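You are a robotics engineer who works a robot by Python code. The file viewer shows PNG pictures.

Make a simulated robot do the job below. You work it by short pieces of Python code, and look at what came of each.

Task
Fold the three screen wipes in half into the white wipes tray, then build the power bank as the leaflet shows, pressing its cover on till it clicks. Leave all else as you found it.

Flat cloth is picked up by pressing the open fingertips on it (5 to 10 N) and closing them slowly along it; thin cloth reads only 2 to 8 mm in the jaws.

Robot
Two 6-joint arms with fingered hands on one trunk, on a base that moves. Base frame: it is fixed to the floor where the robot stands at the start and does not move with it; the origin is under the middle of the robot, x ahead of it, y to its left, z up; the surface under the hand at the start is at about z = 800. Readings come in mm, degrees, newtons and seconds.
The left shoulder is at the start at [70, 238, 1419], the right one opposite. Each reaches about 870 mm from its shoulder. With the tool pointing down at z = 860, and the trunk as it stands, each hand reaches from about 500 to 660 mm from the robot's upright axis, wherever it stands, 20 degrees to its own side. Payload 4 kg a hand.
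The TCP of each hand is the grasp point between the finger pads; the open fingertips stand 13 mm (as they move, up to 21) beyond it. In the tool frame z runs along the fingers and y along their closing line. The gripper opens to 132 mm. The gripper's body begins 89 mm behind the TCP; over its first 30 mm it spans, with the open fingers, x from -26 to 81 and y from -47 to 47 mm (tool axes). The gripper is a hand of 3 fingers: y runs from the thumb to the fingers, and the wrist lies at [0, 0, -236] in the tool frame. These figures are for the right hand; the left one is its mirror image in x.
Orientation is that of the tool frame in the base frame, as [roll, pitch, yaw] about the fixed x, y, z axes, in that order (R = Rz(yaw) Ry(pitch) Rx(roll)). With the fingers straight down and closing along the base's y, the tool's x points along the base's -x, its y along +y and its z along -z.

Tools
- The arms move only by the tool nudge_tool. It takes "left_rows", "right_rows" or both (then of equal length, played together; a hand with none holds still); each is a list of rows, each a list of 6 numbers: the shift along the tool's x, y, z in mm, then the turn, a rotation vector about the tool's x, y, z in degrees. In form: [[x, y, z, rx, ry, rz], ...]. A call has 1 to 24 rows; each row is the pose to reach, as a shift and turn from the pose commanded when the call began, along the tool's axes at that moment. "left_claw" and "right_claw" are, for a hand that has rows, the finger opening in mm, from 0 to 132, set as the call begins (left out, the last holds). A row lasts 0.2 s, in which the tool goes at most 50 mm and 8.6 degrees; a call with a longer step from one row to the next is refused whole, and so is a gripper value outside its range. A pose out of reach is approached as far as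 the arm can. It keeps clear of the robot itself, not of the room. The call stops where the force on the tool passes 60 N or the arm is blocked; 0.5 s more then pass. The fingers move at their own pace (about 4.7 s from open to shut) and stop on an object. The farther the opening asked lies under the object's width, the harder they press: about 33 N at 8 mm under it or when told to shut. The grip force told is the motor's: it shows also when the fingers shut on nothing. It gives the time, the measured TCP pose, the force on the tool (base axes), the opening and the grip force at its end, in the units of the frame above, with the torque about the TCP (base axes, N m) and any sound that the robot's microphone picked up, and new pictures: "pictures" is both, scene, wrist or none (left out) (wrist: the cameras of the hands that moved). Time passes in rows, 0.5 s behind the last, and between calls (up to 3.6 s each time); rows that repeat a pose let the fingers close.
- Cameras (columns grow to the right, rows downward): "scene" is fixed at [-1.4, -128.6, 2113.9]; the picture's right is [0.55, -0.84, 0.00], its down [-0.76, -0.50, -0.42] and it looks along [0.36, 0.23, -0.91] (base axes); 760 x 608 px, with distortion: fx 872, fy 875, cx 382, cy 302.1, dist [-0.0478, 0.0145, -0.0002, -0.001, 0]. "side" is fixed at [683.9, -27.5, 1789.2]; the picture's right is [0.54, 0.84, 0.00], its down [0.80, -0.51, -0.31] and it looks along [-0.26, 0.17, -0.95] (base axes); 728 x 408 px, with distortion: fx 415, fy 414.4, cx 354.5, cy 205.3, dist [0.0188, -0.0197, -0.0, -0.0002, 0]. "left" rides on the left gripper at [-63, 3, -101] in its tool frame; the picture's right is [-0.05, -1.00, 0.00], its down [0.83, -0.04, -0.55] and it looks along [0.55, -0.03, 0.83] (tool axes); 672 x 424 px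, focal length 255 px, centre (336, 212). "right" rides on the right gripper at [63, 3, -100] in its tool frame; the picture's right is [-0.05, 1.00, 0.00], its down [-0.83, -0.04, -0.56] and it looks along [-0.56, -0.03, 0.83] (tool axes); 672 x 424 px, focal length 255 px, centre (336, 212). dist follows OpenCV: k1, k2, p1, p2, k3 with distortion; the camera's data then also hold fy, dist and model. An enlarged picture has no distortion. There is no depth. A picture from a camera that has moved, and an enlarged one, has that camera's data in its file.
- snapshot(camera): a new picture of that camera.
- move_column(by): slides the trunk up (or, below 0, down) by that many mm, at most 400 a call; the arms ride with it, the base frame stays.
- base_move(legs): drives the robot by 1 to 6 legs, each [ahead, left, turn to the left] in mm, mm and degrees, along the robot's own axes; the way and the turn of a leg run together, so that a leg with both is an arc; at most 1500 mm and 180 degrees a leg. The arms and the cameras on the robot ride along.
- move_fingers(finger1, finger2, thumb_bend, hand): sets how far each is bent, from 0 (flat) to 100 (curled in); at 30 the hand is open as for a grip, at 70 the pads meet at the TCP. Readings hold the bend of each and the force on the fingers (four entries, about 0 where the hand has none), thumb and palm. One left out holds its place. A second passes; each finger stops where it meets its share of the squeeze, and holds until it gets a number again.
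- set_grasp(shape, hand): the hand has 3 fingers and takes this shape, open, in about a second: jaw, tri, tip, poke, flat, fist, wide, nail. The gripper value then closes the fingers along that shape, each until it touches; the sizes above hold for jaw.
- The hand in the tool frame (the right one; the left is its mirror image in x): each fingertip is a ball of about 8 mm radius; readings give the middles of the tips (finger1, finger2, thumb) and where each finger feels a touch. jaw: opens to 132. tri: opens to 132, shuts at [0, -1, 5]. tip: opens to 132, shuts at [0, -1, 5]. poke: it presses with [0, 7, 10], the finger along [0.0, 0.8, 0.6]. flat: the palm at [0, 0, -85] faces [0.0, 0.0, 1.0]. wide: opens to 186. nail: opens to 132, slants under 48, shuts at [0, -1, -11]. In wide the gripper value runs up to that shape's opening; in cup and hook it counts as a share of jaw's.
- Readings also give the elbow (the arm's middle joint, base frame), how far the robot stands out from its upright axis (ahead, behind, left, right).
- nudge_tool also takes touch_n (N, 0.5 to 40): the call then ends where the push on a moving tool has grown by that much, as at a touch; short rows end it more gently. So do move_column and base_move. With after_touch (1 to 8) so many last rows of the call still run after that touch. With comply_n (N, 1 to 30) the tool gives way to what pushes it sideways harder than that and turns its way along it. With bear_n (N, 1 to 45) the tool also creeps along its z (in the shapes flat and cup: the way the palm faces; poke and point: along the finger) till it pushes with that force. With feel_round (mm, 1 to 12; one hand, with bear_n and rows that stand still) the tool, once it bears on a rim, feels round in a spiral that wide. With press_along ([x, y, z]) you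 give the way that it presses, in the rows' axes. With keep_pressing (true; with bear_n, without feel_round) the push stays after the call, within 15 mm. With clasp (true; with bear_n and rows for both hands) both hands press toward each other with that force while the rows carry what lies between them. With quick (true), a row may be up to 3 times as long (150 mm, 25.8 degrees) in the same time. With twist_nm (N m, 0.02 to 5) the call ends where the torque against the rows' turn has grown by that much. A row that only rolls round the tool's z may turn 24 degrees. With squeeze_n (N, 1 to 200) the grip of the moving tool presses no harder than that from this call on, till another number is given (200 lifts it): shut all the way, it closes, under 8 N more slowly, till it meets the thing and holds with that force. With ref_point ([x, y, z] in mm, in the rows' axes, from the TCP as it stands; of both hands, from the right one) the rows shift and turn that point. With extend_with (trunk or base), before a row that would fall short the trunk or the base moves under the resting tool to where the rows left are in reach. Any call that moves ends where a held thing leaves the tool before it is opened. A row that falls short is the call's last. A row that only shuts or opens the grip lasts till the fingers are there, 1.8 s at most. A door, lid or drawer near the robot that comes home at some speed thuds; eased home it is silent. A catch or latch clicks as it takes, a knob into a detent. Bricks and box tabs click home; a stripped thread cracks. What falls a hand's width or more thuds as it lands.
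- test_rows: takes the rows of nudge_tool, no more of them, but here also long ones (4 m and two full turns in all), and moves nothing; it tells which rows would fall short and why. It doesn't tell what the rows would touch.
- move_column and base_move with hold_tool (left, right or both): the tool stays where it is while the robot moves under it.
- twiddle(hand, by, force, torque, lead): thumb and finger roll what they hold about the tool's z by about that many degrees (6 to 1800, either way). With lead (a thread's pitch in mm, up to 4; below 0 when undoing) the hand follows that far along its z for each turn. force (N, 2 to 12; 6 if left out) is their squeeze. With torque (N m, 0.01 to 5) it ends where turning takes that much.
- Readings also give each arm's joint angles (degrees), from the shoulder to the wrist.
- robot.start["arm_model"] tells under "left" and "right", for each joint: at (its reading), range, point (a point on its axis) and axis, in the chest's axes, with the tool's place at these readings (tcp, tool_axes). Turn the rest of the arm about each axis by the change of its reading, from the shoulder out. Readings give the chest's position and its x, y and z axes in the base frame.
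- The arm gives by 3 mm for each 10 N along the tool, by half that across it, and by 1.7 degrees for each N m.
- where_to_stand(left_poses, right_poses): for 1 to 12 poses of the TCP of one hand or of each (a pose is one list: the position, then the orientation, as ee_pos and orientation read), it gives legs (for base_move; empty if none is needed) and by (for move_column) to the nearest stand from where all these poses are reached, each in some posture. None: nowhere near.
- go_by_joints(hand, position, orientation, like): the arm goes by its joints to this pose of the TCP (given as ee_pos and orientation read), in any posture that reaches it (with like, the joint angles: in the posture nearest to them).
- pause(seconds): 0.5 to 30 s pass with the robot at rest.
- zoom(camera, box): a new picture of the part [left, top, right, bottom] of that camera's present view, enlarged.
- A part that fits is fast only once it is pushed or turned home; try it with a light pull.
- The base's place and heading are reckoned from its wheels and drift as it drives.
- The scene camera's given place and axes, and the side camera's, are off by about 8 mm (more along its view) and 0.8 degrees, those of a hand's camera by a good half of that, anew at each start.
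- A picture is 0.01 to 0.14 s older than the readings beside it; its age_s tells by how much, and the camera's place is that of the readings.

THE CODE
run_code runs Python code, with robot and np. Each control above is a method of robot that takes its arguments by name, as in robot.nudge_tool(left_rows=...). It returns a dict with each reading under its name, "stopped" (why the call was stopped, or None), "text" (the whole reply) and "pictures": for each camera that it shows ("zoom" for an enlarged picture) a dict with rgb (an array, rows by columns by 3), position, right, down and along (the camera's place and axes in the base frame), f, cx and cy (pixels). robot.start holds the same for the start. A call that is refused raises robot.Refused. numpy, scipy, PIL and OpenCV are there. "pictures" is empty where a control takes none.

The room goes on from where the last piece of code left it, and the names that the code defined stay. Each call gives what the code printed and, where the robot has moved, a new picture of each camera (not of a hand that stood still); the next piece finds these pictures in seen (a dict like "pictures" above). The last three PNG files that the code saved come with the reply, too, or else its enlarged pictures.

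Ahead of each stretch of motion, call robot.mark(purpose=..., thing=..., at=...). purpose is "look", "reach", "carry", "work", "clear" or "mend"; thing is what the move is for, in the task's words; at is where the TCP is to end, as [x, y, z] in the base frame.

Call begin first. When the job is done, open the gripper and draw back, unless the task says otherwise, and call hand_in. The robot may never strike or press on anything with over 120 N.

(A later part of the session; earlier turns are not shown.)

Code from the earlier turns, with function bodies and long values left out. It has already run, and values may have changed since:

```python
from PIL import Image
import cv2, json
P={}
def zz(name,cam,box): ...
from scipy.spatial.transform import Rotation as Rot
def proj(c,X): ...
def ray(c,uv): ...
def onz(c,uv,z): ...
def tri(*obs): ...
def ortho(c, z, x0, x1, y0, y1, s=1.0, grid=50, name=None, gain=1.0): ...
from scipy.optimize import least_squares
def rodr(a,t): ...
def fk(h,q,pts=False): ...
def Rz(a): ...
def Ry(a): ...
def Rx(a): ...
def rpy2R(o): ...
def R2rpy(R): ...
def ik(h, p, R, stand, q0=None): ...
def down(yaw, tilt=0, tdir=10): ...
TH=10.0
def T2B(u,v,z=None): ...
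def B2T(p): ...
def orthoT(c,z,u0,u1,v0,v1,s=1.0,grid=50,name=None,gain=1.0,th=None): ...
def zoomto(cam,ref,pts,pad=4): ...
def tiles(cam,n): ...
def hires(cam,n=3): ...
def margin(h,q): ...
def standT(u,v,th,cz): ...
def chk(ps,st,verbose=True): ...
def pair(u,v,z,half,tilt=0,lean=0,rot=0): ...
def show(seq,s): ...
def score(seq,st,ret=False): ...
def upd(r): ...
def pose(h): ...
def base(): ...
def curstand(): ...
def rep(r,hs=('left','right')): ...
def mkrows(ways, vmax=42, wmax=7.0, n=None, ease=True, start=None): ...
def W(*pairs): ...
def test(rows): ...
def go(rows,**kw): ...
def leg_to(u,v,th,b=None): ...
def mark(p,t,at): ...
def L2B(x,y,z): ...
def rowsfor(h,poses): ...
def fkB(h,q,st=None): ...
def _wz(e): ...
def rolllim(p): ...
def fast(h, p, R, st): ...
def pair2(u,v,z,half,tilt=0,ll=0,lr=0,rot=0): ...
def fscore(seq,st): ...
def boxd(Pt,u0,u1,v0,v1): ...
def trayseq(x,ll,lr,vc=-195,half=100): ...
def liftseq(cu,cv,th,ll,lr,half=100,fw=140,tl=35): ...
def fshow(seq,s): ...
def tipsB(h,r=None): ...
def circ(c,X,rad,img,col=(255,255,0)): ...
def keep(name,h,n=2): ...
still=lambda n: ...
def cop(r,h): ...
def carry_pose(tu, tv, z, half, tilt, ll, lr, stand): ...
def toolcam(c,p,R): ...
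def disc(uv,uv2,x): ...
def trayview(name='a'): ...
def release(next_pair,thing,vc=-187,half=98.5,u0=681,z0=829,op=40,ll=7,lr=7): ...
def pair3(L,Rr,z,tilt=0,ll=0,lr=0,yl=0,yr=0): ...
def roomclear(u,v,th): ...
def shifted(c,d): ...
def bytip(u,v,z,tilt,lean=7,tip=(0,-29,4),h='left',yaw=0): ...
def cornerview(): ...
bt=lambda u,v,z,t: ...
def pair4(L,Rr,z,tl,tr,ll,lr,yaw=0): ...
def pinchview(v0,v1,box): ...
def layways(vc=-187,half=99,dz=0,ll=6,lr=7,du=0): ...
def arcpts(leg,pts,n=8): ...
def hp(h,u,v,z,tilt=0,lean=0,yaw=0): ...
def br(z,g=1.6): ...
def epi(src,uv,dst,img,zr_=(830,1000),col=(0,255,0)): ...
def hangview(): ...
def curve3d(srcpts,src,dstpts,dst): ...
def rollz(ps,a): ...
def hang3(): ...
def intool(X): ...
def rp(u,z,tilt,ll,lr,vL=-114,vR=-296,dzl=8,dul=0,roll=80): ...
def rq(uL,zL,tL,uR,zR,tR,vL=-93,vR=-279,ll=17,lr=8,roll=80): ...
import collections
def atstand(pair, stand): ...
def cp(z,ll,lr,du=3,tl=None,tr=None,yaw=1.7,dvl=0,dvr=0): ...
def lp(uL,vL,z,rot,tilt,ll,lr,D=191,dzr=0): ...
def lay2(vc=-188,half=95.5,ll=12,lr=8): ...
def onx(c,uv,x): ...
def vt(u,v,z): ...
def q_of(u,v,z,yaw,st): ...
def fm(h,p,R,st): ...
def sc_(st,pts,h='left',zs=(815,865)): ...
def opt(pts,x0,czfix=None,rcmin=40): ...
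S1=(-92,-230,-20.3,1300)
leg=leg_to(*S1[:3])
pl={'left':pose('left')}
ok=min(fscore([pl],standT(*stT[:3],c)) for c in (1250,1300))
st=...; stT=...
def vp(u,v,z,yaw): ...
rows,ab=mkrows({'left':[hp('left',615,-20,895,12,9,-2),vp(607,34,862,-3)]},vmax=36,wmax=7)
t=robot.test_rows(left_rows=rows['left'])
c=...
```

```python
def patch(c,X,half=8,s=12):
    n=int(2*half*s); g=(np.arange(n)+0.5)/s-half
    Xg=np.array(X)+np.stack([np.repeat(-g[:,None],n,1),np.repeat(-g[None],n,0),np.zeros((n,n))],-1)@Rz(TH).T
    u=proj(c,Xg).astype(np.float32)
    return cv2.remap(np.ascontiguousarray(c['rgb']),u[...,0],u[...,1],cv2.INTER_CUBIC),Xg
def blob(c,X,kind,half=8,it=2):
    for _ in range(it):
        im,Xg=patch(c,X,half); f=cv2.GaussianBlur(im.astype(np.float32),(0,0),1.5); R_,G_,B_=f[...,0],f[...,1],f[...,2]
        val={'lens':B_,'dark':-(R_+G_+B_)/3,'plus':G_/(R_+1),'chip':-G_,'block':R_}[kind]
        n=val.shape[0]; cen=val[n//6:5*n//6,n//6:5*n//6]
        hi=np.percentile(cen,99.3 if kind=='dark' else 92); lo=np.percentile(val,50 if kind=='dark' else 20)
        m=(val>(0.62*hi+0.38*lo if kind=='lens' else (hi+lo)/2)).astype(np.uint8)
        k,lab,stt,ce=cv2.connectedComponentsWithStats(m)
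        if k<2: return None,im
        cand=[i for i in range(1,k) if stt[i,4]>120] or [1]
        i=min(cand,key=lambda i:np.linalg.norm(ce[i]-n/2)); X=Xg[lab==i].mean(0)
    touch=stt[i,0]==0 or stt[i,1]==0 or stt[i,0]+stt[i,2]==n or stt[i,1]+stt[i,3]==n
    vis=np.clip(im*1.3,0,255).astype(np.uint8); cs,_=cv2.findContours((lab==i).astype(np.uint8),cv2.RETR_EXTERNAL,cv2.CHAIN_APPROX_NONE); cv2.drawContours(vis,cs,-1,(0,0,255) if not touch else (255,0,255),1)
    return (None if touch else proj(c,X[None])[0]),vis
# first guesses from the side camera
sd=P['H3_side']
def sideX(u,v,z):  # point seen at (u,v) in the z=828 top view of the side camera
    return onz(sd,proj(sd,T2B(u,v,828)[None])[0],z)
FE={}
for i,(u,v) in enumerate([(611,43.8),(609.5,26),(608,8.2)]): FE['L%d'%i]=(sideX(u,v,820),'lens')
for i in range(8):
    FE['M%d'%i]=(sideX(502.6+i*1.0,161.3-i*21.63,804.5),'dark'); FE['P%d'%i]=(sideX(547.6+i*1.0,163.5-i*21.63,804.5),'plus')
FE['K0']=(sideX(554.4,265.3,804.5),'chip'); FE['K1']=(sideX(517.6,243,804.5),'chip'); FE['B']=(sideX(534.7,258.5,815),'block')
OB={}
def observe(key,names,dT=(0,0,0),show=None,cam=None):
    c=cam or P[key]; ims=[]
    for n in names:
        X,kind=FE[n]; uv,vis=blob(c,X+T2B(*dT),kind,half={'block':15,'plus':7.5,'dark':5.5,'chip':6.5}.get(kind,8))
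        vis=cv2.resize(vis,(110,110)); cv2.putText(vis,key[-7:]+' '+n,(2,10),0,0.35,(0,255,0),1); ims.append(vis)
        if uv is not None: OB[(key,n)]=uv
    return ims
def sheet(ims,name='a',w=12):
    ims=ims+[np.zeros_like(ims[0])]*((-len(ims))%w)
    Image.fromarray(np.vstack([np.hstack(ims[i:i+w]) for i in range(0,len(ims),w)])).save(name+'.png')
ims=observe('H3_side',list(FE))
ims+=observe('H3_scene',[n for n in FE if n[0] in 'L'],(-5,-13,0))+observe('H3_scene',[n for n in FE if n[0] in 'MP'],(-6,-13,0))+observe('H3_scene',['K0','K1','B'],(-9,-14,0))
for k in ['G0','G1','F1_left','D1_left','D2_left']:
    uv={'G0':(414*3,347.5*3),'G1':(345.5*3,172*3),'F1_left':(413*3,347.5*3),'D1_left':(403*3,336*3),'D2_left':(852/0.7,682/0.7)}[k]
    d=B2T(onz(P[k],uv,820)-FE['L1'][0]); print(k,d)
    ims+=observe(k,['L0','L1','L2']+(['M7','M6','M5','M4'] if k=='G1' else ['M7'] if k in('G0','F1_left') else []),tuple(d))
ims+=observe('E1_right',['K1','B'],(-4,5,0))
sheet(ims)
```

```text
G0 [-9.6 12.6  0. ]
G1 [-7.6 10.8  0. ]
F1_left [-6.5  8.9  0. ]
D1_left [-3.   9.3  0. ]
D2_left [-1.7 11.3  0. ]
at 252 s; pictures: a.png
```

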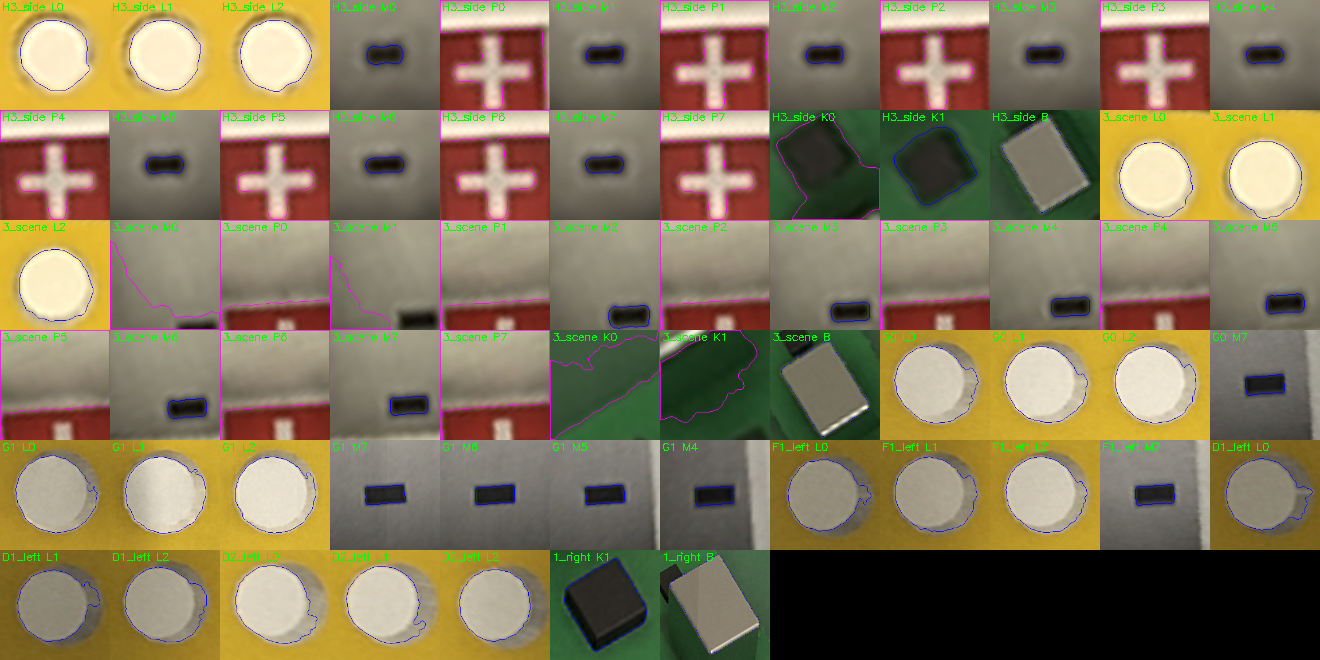

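```python
def blob(c,X,kind,half=8,it=3):
    for j in range(it):
        im,Xg=patch(c,X,half); f=cv2.GaussianBlur(im.astype(np.float32),(0,0),1.2); R_,G_,B_=f[...,0],f[...,1],f[...,2]
        val={'lens':B_,'dark':-(R_+G_+B_)/3,'plus':G_,'chip':-G_,'block':R_}[kind]
        n=val.shape[0]; yy,xx=np.mgrid[:n,:n]; rr=np.hypot(yy-n/2,xx-n/2)/12
        if kind=='lens': hi=np.median(val[rr<3]); lo=np.percentile(val,15); th=0.8*hi+0.2*lo
        elif kind=='plus': hi=np.percentile(val[rr<4],90); lo=np.percentile(val[rr<6],20); th=(hi+lo)/2
        elif kind=='dark': hi=np.percentile(val[rr<4.5],99); lo=np.percentile(val,50); th=(hi+lo)/2
        else: hi=np.median(val[rr<2.5]); lo=np.percentile(val,25); th=(hi+lo)/2
        m=(val>th).astype(np.uint8)
        if kind=='plus': m[rr>6.2]=0
        if kind in('lens','block'): m=cv2.morphologyEx(m,cv2.MORPH_OPEN,cv2.getStructuringElement(cv2.MORPH_ELLIPSE,(71,71) if kind=='lens' else (21,21)))
        k,lab,stt,ce=cv2.connectedComponentsWithStats(m)
        if k<2: return None,im
        cand=[i for i in range(1,k) if stt[i,4]>120] or [1]
        i=min(cand,key=lambda i:np.linalg.norm(ce[i]-n/2)); X=Xg[lab==i].mean(0)
    touch=stt[i,0]==0 or stt[i,1]==0 or stt[i,0]+stt[i,2]==n or stt[i,1]+stt[i,3]==n
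    vis=np.clip(im*1.3,0,255).astype(np.uint8); cs,_=cv2.findContours((lab==i).astype(np.uint8),cv2.RETR_EXTERNAL,cv2.CHAIN_APPROX_NONE); cv2.drawContours(vis,cs,-1,(0,0,255) if not touch else (255,0,255),1)
    return (None if touch else proj(c,X[None])[0]),vis
OB={}
nm=[n for n in FE if n[0]!='K']
ims=observe('H3_side',nm)
ims+=observe('H3_scene',[n for n in FE if n[0] in 'L'],(-7,-13,0))+observe('H3_scene',[n for n in FE if n[0] in 'MP'],(-13,-16,0))+observe('H3_scene',['B'],(-14,-16,0))
for k in ['G0','G1','F1_left','D1_left','D2_left']:
    uv={'G0':(414*3,347.5*3),'G1':(345.5*3,172*3),'F1_left':(413*3,347.5*3),'D1_left':(403*3,336*3),'D2_left':(852/0.7,682/0.7)}[k]
    d=B2T(onz(P[k],uv,820)-FE['L1'][0])
    ims+=observe(k,['L0','L1','L2']+(['M7','M6','M5','M4'] if k=='G1' else ['M7'] if k in('G0','F1_left') else []),tuple(d))
ims+=observe('E1_right',['B'],(-4,5,0))
sheet(ims)
Image.fromarray(br(P['G0'],1.3)[::2,::2]).save('b.png')
print([k for k in P if 'left' in k])
Image.fromarray(np.hstack([br(P['H2_left'],1.3)[::2,::2],br(P['H0_left'],1.3)[::2,::2]])).save('c.png'); print(P['H2_left']['rgb'].shape,P['H0_left'].get('base'),P['H2_left'].get('base'))
```

```text
['start_left', 'H0_left', 'H1_left', 'H2_left', 'B1_left', 'tips48_left', 'B2_left', 'B3_left', 'B4_left', 'T1_left', 'C1_left', 'C2_left', 'C3_left', 'C4_left', 'R1_left', 'T2_left', 'D1_left', 'D2_left', 'E1_left', 'E2_left', 'F1_left']
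Traceback (most recent call last):
  File "code145", line 32, in <module>
    Image.fromarray(np.hstack([br(P['H2_left'],1.3)[::2,::2],br(P['H0_left'],1.3)[::2,::2]])).save('c.png'); print(P['H2_left']['rgb'].shape,P['H0_left'].get('base'),P['H2_left'].get('base'))
                    ~~~~~~~~~^^^^^^^^^^^^^^^^^^^^^^^^^^^^^^^^^^^^^^^^^^^^^^^^^^^^^^^^^^^^^^^
ValueError: all the input array dimensions except for the concatenation axis must match exactly, but along dimension 0, the array at index 0 has size 424 and the array at index 1 has size 636
at 252 s; pictures: a.png, b.png
```

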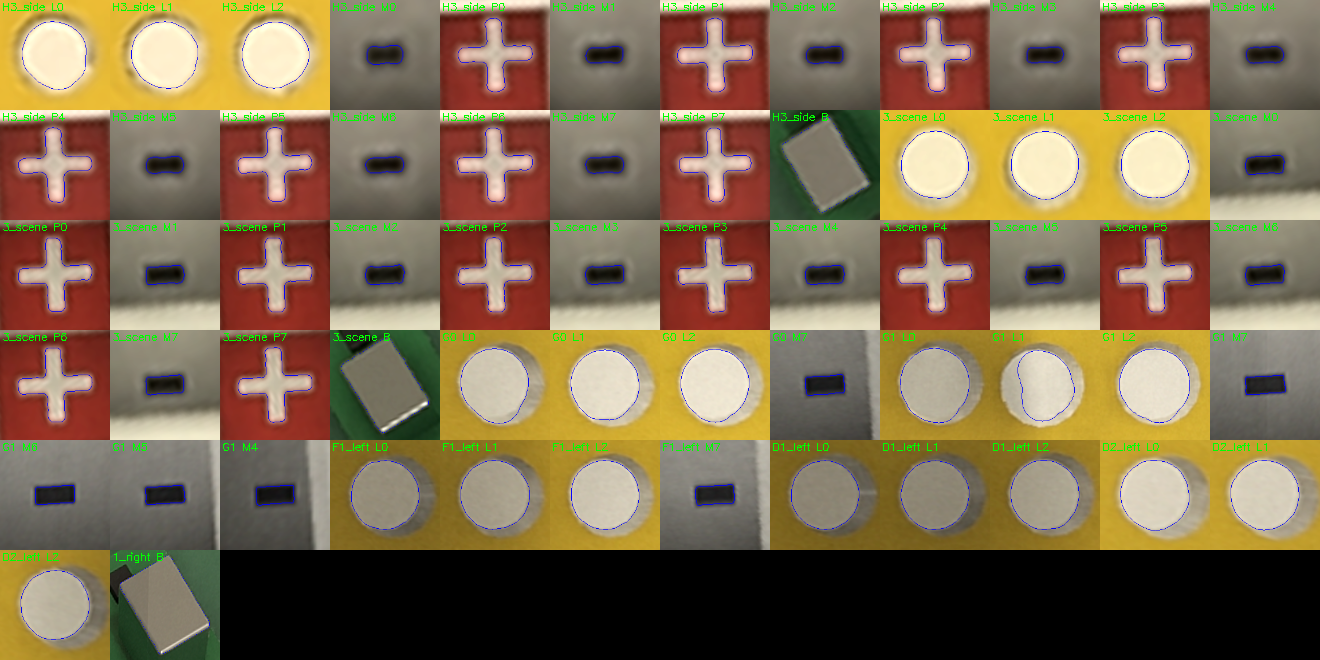

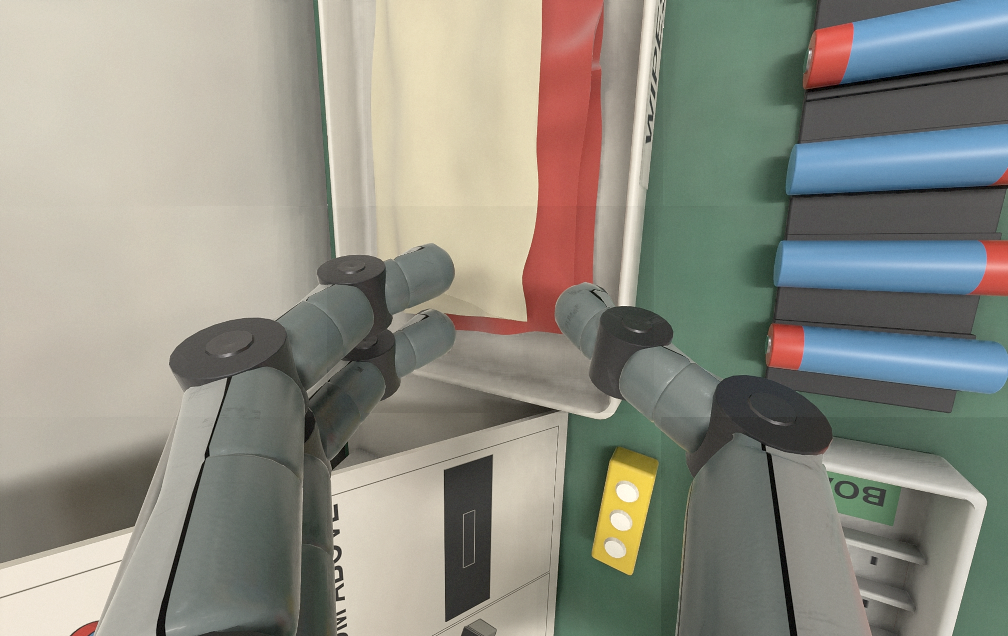

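```python
OB.pop(('G1','L1'),None); OB.pop(('E1_right','B'),None)
def corner(key,name,uv,w=6,ch=None,cam=None):
    c=cam or P[key]; g=c['rgb'].astype(np.float32); g=g.mean(2) if ch is None else g@np.array(ch,np.float32)
    x0,y0=int(uv[0])-30,int(uv[1])-30; sub=cv2.GaussianBlur(np.ascontiguousarray(g[y0:y0+61,x0:x0+61]),(0,0),0.7)
    p=cv2.cornerSubPix(sub,np.array([[[uv[0]-x0,uv[1]-y0]]],np.float32),(w,w),(-1,-1),(3,40,0.01))[0,0]
    OB[(key,name)]=p+[x0,y0]
    vis=cv2.resize(br({'rgb':c['rgb'][y0+15:y0+46,x0+15:x0+46]},1.2),(110,110),interpolation=cv2.INTER_CUBIC); q=(p-15+0.5)*110/31-0.5
    cv2.circle(vis,(int(round(q[0])),int(round(q[1]))),2,(255,0,0),-1); cv2.putText(vis,key[-7:]+' '+name,(2,10),0,0.35,(0,255,0),1); return vis
ims=[]
gs={'G0':{'RBR':(986,910),'RTR':(886,934),'RTL':(890,1242),'RBL':(980,1198),'BNR':(1802,978),'BNL':(1788,1048),'KNL':(1904,822)},
'G1':{'RBR':(423/.7,273/.7),'RTR':(280/.7,314/.7),'BNR':(1147/.7,117/.7),'BNL':(1116/.7,220/.7)},
'D2_left':{'RBR':(679/.7,718/.7),'RTR':(635/.7,782/.7),'RBL':(761/.7,834/.7)},
'D1_left':{'RBR':(319*3+1,303*3+1),'RTR':(289*3+1,317*3+1),'RBL':(319*3,387*3+1),'RTL':(291*3+1,406*3+1)},
'F1_left':{'BNR':(1796,979),'BNL':(1781,1055),'KNL':(1897,830),'RBR':(327*3,305*3),'RTR':(294*3,312*3),'RTL':(296*3,415*3),'RBL':(326*3,400*3)},
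'H3_scene':{n:(760+u/1.5,100+v/1.5) for n,(u,v) in {'RTL':(834,879),'RTR':(1069,957),'RBR':(1052,1018),'RBL':(820,938)}.items()},
'H3_side':{'RBR':(1206,896),'RTR':(1222,911),'RBL':(1290,822)}}
for k,d in gs.items():
    for n,uv in d.items(): ims.append(corner(k,n,uv,w=4 if k[:2]=='H3' else 7,ch=(-1,1,0) if n[0]=='B' or n[0]=='K' else None))
sheet(ims)
```

```text
at 252 s; pictures: a.png
```

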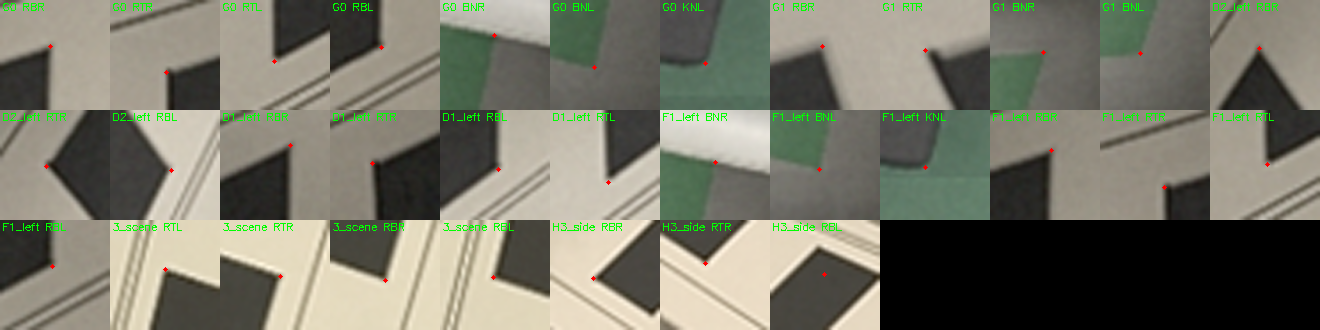

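```python
for k in [('G0','BNR'),('F1_left','BNR')]: OB.pop(k)
corner('H3_side','RBL',(1290,815),w=4)
from scipy.ndimage import map_coordinates
def tipedges(key,spec):
    c=P[key]; ct=toolcam(c,*c['tool']); out=[]; vis=br(c,1.4).copy()
    g=cv2.GaussianBlur(c['rgb'].astype(np.float32),(0,0),0.8)
    for i,(a0,a1) in spec.items():
        X=c['tips'][i]; uv=proj(ct,X[None])[0]; r0=8*c['f']/np.linalg.norm(X-ct['position'])
        for a in np.radians(np.linspace(a0,a1,12)):
            rs=np.linspace(r0-22,r0+22,177); d=np.array([np.cos(a),-np.sin(a)]); q=uv+rs[:,None]*d
            v=np.stack([map_coordinates(g[...,k],[q[:,1],q[:,0]],order=1) for k in range(3)],1)
            gr=np.linalg.norm(np.gradient(v,axis=0),axis=1); j=np.argmax(gr); out.append((i,q[j])); cv2.circle(vis,tuple(np.round(q[j]).astype(int)),2,(255,0,0),-1)
        circ(ct,X,8,vis)
    return out,vis
TE={}
TE['G0'],v0=tipedges('G0',{0:(-60,75),1:(-60,70),2:(110,230)})
TE['G1'],v1=tipedges('G1',{0:(-50,40),1:(-50,40),2:(110,230)})
Image.fromarray(cv2.resize(np.vstack([v0[450:760,720:1320],v1[450:760,720:1320]]),None,fx=2,fy=2)).save('a.png')
print(P['G0']['tips'],P['G1']['tips'])
```

```text
[[-11.8  23.6   5.3]
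 [ 12.   22.7   4.8]
 [  0.6 -24.7   3.9]] [[-11.3  23.8   5.2]
 [ 11.5  23.8   5. ]
 [  0.3 -25.2   3.7]]
at 252 s; pictures: a.png
```

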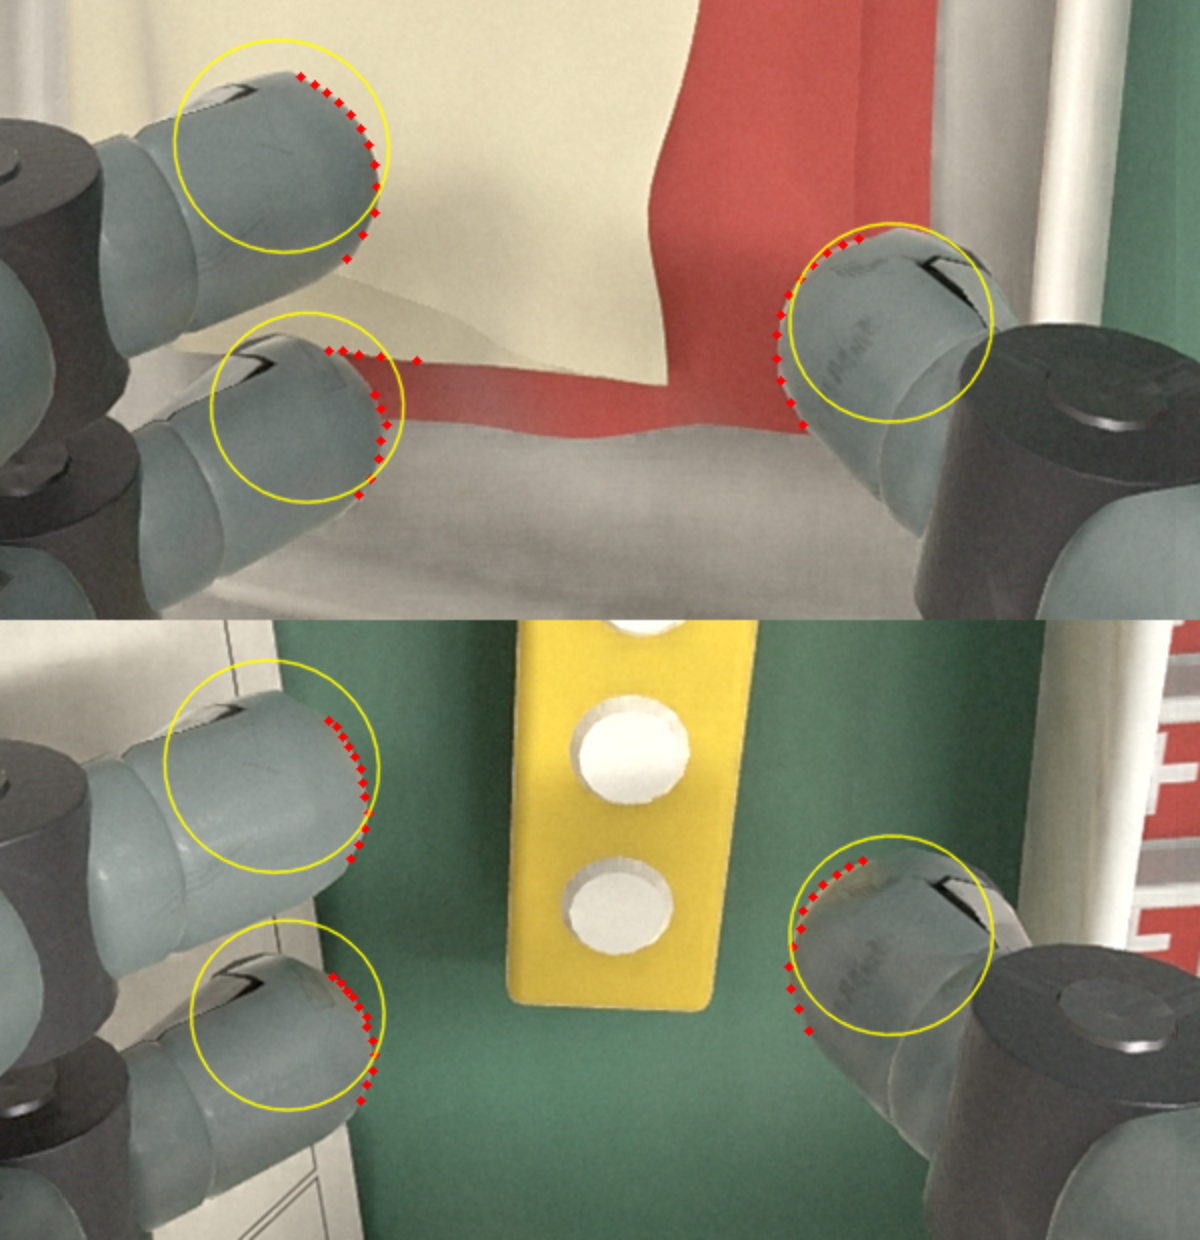

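```python
TE['G0']=[(i,q) for j,(i,q) in enumerate(TE['G0']) if not(i==1 and j>=19)]
def rv(a): return Rot.from_rotvec(a,degrees=True).as_matrix()
def camfix(c,mount,pp=np.zeros(6),sb=np.zeros(3)):
    d=dict(c); p,R=c['tool']; pos=np.array(c['position'],float); A=np.array([c['right'],c['down'],c['along']],float).T
    pos=pos+R@mount[:3]; A=R@rv(mount[3:])@R.T@A
    Q=rv(pp[3:]); pos=p+Q@(pos-p)+pp[:3]; A=Q@A
    b=np.r_[c['base'][:2],0]; Q=Rz(sb[2]); pos=b+Q@(pos-b)+np.r_[sb[:2],0]; A=Q@A
    d['position']=pos; d['right'],d['down'],d['along']=A.T; return d
def fixfix(c,m):
    d=dict(c); A=rv(m[3:])@np.array([c['right'],c['down'],c['along']],float).T; d['position']=np.array(c['position'])+m[:3]; d['right'],d['down'],d['along']=A.T; return d
def skey(c): return tuple(np.round(np.array(c['base'])/[3,3,1]).astype(int))
CAL={}
def bundle(ref,extra=None,verbose=True):
    keys=sorted({k for k,_ in OB}); cnt=collections.Counter(n for _,n in OB); names=sorted(n for n in cnt if cnt[n]>1)
    hk=[k for k in keys if 'tool' in P[k]]
    def sid(k): 
        b=np.array(P[k]['base']); 
        for i,s in enumerate(stands):
            if np.linalg.norm((b-s)*[1,1,5])<2: return i
        stands.append(b); return len(stands)-1
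    stands=[np.array(P[ref]['base'])]; si={k:sid(k) for k in hk}
    X0=np.array([CAL.get('X',{}).get(n,None) if n in CAL.get('X',{}) else tri(*[(P[k],OB[k,n]) for k in keys if (k,n) in OB])[0] for n in names])
    nh=len(hk); ns=len(stands)-1
    def unpack(x):
        return x[:6],x[6:12],x[12:18],x[18:18+6*nh].reshape(-1,6),np.vstack([np.zeros(3),x[18+6*nh:18+6*nh+3*ns].reshape(-1,3)]),x[18+6*nh+3*ns:].reshape(-1,3)
    ob={k:([i for i,n in enumerate(names) if (k,n) in OB],np.array([OB[k,n] for n in names if (k,n) in OB])) for k in keys}
    def cams(x):
        m,sd,sc,pp,sb,X=unpack(x)
        return {k:(camfix(P[k],m,pp[hk.index(k)],sb[si[k]]) if k in hk else fixfix(P[k],sd if 'side' in k else sc)) for k in keys}
    def f(x):
        m,sd,sc,pp,sb,X=unpack(x); C=cams(x); out=[]
        for k in keys:
            if len(ob[k][0]): out.append(((proj(C[k],X[ob[k][0]])-ob[k][1])/(0.7 if k in hk else 0.35)).ravel())
        for k,L in TE.items():
            ct=toolcam(camfix(P[k],m),*P[k]['tool'])
            for i,q in L:
                o,d=ray(ct,q); out.append([(np.linalg.norm(np.cross(P[k]['tips'][i]-o,d))-7.8)/2.0])
        out+=[m/[3,3,3,.45,.45,.45],sd/[8,8,10,.8,.8,.8],sc/[8,8,10,.8,.8,.8],(pp/[.5,.5,.5,.12,.12,.12]).ravel(),(sb[1:]/[8,8,.5]).ravel()]
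        fl=[i for i,n in enumerate(names) if n[0] in 'MP' or n[:2]=='BN']; out.append((X[fl,2]-X[fl,2].mean())/0.1)
        if extra: out.append(extra(dict(zip(names,X))))
        return np.concatenate([np.ravel(o) for o in out])
    s=least_squares(f,np.r_[np.zeros(18+6*nh+3*ns),X0.ravel()],loss='soft_l1',f_scale=2.5,x_scale='jac',max_nfev=40)
    m,sd,sc,pp,sb,X=unpack(s.x); C=cams(s.x)
    cov=np.linalg.pinv(s.jac.T@s.jac); sg=np.sqrt(np.diag(cov))
    CAL.update(m=m,sd=sd,sc=sc,X=dict(zip(names,X)),C=C,sb=sb,stands=stands)
    np.set_printoptions(precision=2)
    print('mount',m,'+-',sg[:6]); print('side',sd,'scene',sc); print('stands',sb[1:])
    for k in keys: print(k,'rms',np.sqrt(np.mean((proj(C[k],X[ob[k][0]])-ob[k][1])**2)).round(2),len(ob[k][0]),pp[hk.index(k)] if k in hk else '')
    if verbose:
        for i,n in enumerate(names): print(n,B2T(X[i]),sg[18+6*nh+3*ns+3*i:][:3])
    np.set_printoptions(precision=1)
bundle('G1')
```

```text
mount [-1.23 -1.21  2.38  0.09 -0.02  0.54] +- [0.75 0.51 1.06 0.21 0.15 0.19]
side [-1.21  5.67 -3.25  0.18  0.36  0.85] scene [ 6.31 -0.01 -6.84  0.95  0.11  0.14]
stands [[-3.31 -3.49  0.62]
 [-1.36 -2.24  0.4 ]]
D1_left rms 0.17 7 [0.07 0.05 0.22 0.01 0.01 0.02]
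D2_left rms 0.1 6 [-0.08 -0.07 -0.12 -0.01 -0.01  0.02]
F1_left rms 0.19 10 [-0.01 -0.01 -0.02  0.02 -0.03  0.03]
G0 rms 0.14 10 [ 0.1  -0.3   0.13  0.01  0.01 -0.04]
G1 rms 0.15 9 [-0.1   0.3  -0.18 -0.02  0.01 -0.05]
H3_scene rms 0.07 24 
H3_side rms 0.06 23 
B [521.51 269.52 819.93] [1.28 1.9  1.77]
BNL [495.93   1.6  807.8 ] [0.73 0.87 1.63]
KNL [493.64 -53.87 815.38] [ 8.59  4.01 17.51]
L0 [602.08  53.07 822.97] [0.57 1.04 1.55]
L1 [600.94  35.15 822.98] [0.55 0.98 1.54]
L2 [599.73  17.38 822.9 ] [0.54 0.92 1.54]
M0 [488.79 174.6  807.79] [1.08 1.47 1.63]
M1 [490.14 152.54 807.79] [1.02 1.37 1.63]
M2 [491.51 130.48 807.79] [0.96 1.28 1.63]
M3 [492.87 108.4  807.79] [0.91 1.2  1.63]
M4 [494.24  86.34 807.79] [0.86 1.11 1.63]
M5 [495.61  64.27 807.79] [0.82 1.04 1.63]
M6 [496.97  42.21 807.79] [0.78 0.97 1.63]
M7 [498.31  20.16 807.8 ] [0.74 0.91 1.63]
P0 [534.72 177.57 807.8 ] [0.96 1.49 1.63]
P1 [536.12 155.54 807.8 ] [0.9  1.4  1.63]
P2 [537.44 133.46 807.8 ] [0.84 1.3  1.63]
P3 [538.8  111.42 807.8 ] [0.79 1.22 1.63]
P4 [540.2   89.34 807.79] [0.74 1.13 1.63]
P5 [541.56  67.29 807.8 ] [0.7  1.05 1.63]
P6 [542.94  45.22 807.8 ] [0.67 0.98 1.63]
P7 [544.31  23.16 807.79] [0.66 0.92 1.63]
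RBL [661.26  91.11 852.18] [0.66 1.25 1.46]
RBR [663.14   0.78 852.01] [0.65 0.95 1.44]
RTL [674.76  91.21 875.61] [0.7  1.28 1.39]
RTR [676.62   0.78 875.67] [0.69 0.97 1.36]
at 252 s; pictures: none, as the robot has not moved
```

```python
ims=[]
gs={'H3_side':{'CNL':(1232,173),'CFR':(1219,517),'CFL':(474*3+1,116*3+1)},'H3_scene':{'CNL':(259,1228),'CFL':(169*3+1,281*3+2),'CNR':(675,1418)},'E1_left':{'CNL':(547*3+1,242*3+1)},'E2_left':{'CNL':(533*2+1,249*2+1),'CFL':(128*2,209*2+1)}}
gs['H3_side']['CNR']=(1036,321)
for k,d in gs.items():
    for n,uv in d.items(): ims.append(corner(k,n,uv,w=6,ch=(1,0,0)))
sheet(ims)
```

```text
at 252 s; pictures: a.png
```

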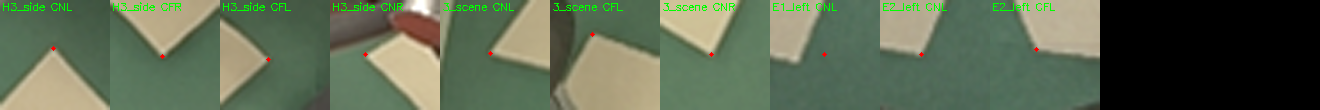

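```python
corner('E1_left','CNL',(547*3-6,242*3+3),w=6,ch=(1,0,0))
ex=lambda X:np.array([(X[n][2]-801.6)/0.7 for n in X if n[0]=='C'])
bundle('G1',ex,verbose=False)
for n in ['CNL','CFL','CNR','B','L0','L1','L2','M0','M7','P0','P7','BNL']: print(n,B2T(CAL['X'][n]).round(2).tolist())
C=CAL['C']
Image.fromarray(np.vstack([orthoT(C['H3_side'],828,470,630,-50,310,3.7,grid=10,gain=1.2),orthoT(C['H3_scene'],828,470,630,-50,310,3.7,grid=10,gain=1.2)])).save('a.png')
```

```text
mount [-1.78 -0.81  1.39 -0.2  -0.07  0.06] +- [0.69 0.47 0.84 0.17 0.15 0.19]
side [-3.17  5.47  1.78  0.15  0.15  1.13] scene [ 0.4   8.    3.83  0.41 -0.01  0.31]
stands [[-3.39  0.52  0.24]
 [-6.19 -6.18  0.11]
 [-6.48 -6.88  0.42]
 [-0.79  0.32  0.16]]
D1_left rms 0.23 7 [-0.04  0.2   0.52  0.02 -0.    0.12]
D2_left rms 0.2 6 [-0.   -0.28  0.09 -0.02 -0.04  0.09]
E1_left rms 0.01 1 [-0.04 -0.02  0.03 -0.    0.01  0.  ]
E2_left rms 0.28 2 [-0.03 -0.02 -1.99 -0.03 -0.04  0.03]
F1_left rms 0.25 10 [-0.14 -0.01  0.27  0.09 -0.07  0.13]
G0 rms 0.21 10 [ 1.22 -0.53  0.41  0.08 -0.03 -0.17]
G1 rms 0.27 9 [-0.11  0.24 -0.42 -0.02  0.04 -0.22]
H3_scene rms 0.16 27 
H3_side rms 0.17 26 
CNL [189.17, 492.29, 802.99]
CFL [441.69, 486.93, 802.48]
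CNR [186.62, 243.14, 802.17]
B [520.19, 270.13, 818.45]
L0 [602.43, 52.68, 822.78]
L1 [601.37, 34.61, 822.9]
L2 [600.24, 16.76, 822.89]
M0 [487.72, 174.38, 806.94]
M7 [498.21, 19.13, 806.98]
P0 [533.92, 177.54, 806.95]
P7 [544.55, 22.3, 806.97]
BNL [495.88, 0.46, 806.98]
at 252 s; pictures: a.png
```

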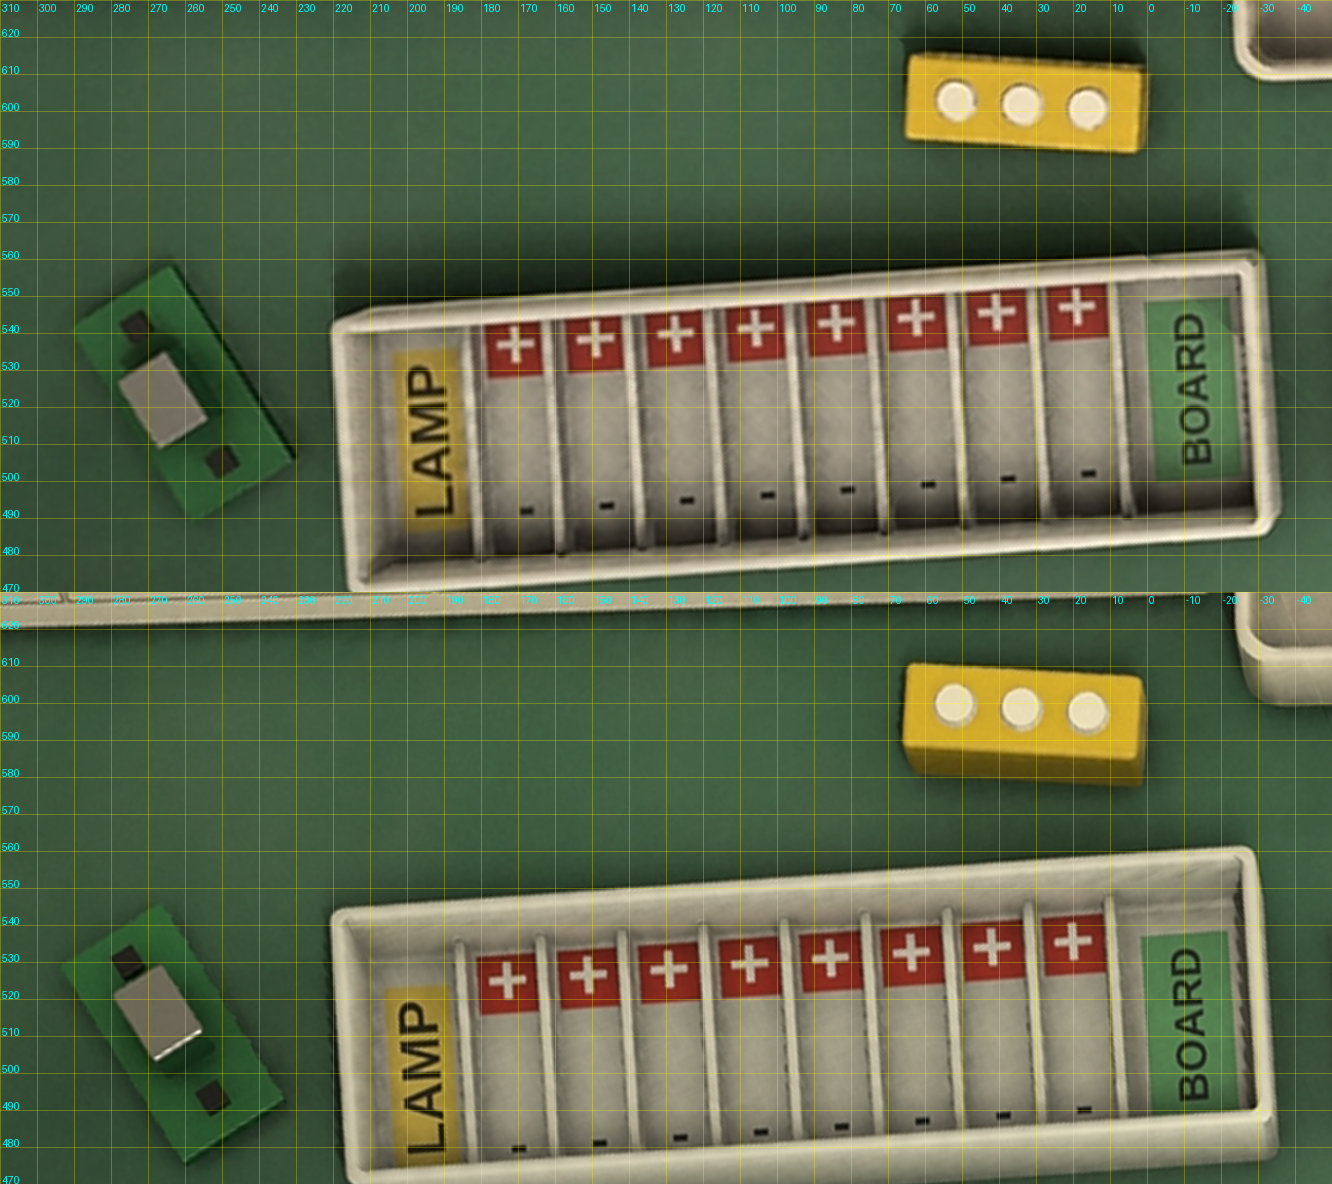

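```python
def framecam(c,o,ang):
    R=Rz(-ang); d=dict(c); d['position']=R@(np.array(c['position'])-np.r_[o[:2],0])
    for k in ['right','down','along']: d[k]=R@np.array(c[k])
    return d
def caseframe():
    X=CAL['X']; Pm=np.array([X['P%d'%i] for i in range(8)]); Mm=np.array([X['M%d'%i] for i in range(8)])
    d=(Pm[0]-Pm[7]+Mm[0]-Mm[7]); ang=np.degrees(np.arctan2(d[1],d[0]))-90
    o=(Pm.mean(0)+Mm.mean(0))/2; return o,ang,np.linalg.norm(d[:2])/14
co,ca,pitch=caseframe(); print(B2T(co),ca-TH,pitch)
def wire(c,boxes,crop,s=2,g=1.3):
    x0,y0,x1,y1=crop; im=cv2.resize(br({'rgb':c['rgb'][y0:y1,x0:x1]},g),None,fx=s,fy=s,interpolation=cv2.INTER_CUBIC)
    for (o,ang,(a0,a1,b0,b1,z0,z1),col) in boxes:
        V=np.array([[a,b,z] for z in (z0,z1) for a,b in ((a0,b0),(a1,b0),(a1,b1),(a0,b1))],float)@Rz(ang).T+np.r_[o[:2],0]
        u=(proj(c,V)-[x0,y0]+0.5)*s-0.5
        for i,j in [(0,1),(1,2),(2,3),(3,0),(4,5),(5,6),(6,7),(7,4),(0,4),(1,5),(2,6),(3,7)]:
            cv2.line(im,tuple(np.round(u[i]*16).astype(int)),tuple(np.round(u[j]*16).astype(int)),col,1,cv2.LINE_AA,4)
    return im
X=CAL['X']; lo=(X['L0']+X['L1']+X['L2'])/3; d=X['L0']-X['L2']; la=np.degrees(np.arctan2(d[1],d[0]))-90; print(B2T(lo),la-TH)
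bx=[(lo,la,(-12,12,-32,32,801,821),(255,0,0)),(co,ca,(-37.5,37.5,-127.5,122.5,801,830),(255,0,0)),(co,ca,(-34,34,-124,119,807,830),(0,0,255))]
bx+=[(co,ca,(-34,34,(i-4)*pitch-1,(i-4)*pitch+1,807,815),(0,160,0)) for i in range(9)]
Image.fromarray(wire(C['G1'],bx,(930,40,1900,760),1.5)).save('a.png')
Image.fromarray(wire(C['G0'],bx,(1130,820,2016,1272),1.7)).save('b.png')
Image.fromarray(wire(C['H3_scene'],bx,(850,790,1460,1130),2.5,1.1)).save('c.png')
```

```text
[516.1  98.4 807. ] 3.8929379855061796 22.228370808425648
[601.3  34.7 822.9] -3.4905404674529166
at 252 s; pictures: a.png, b.png, c.png
```

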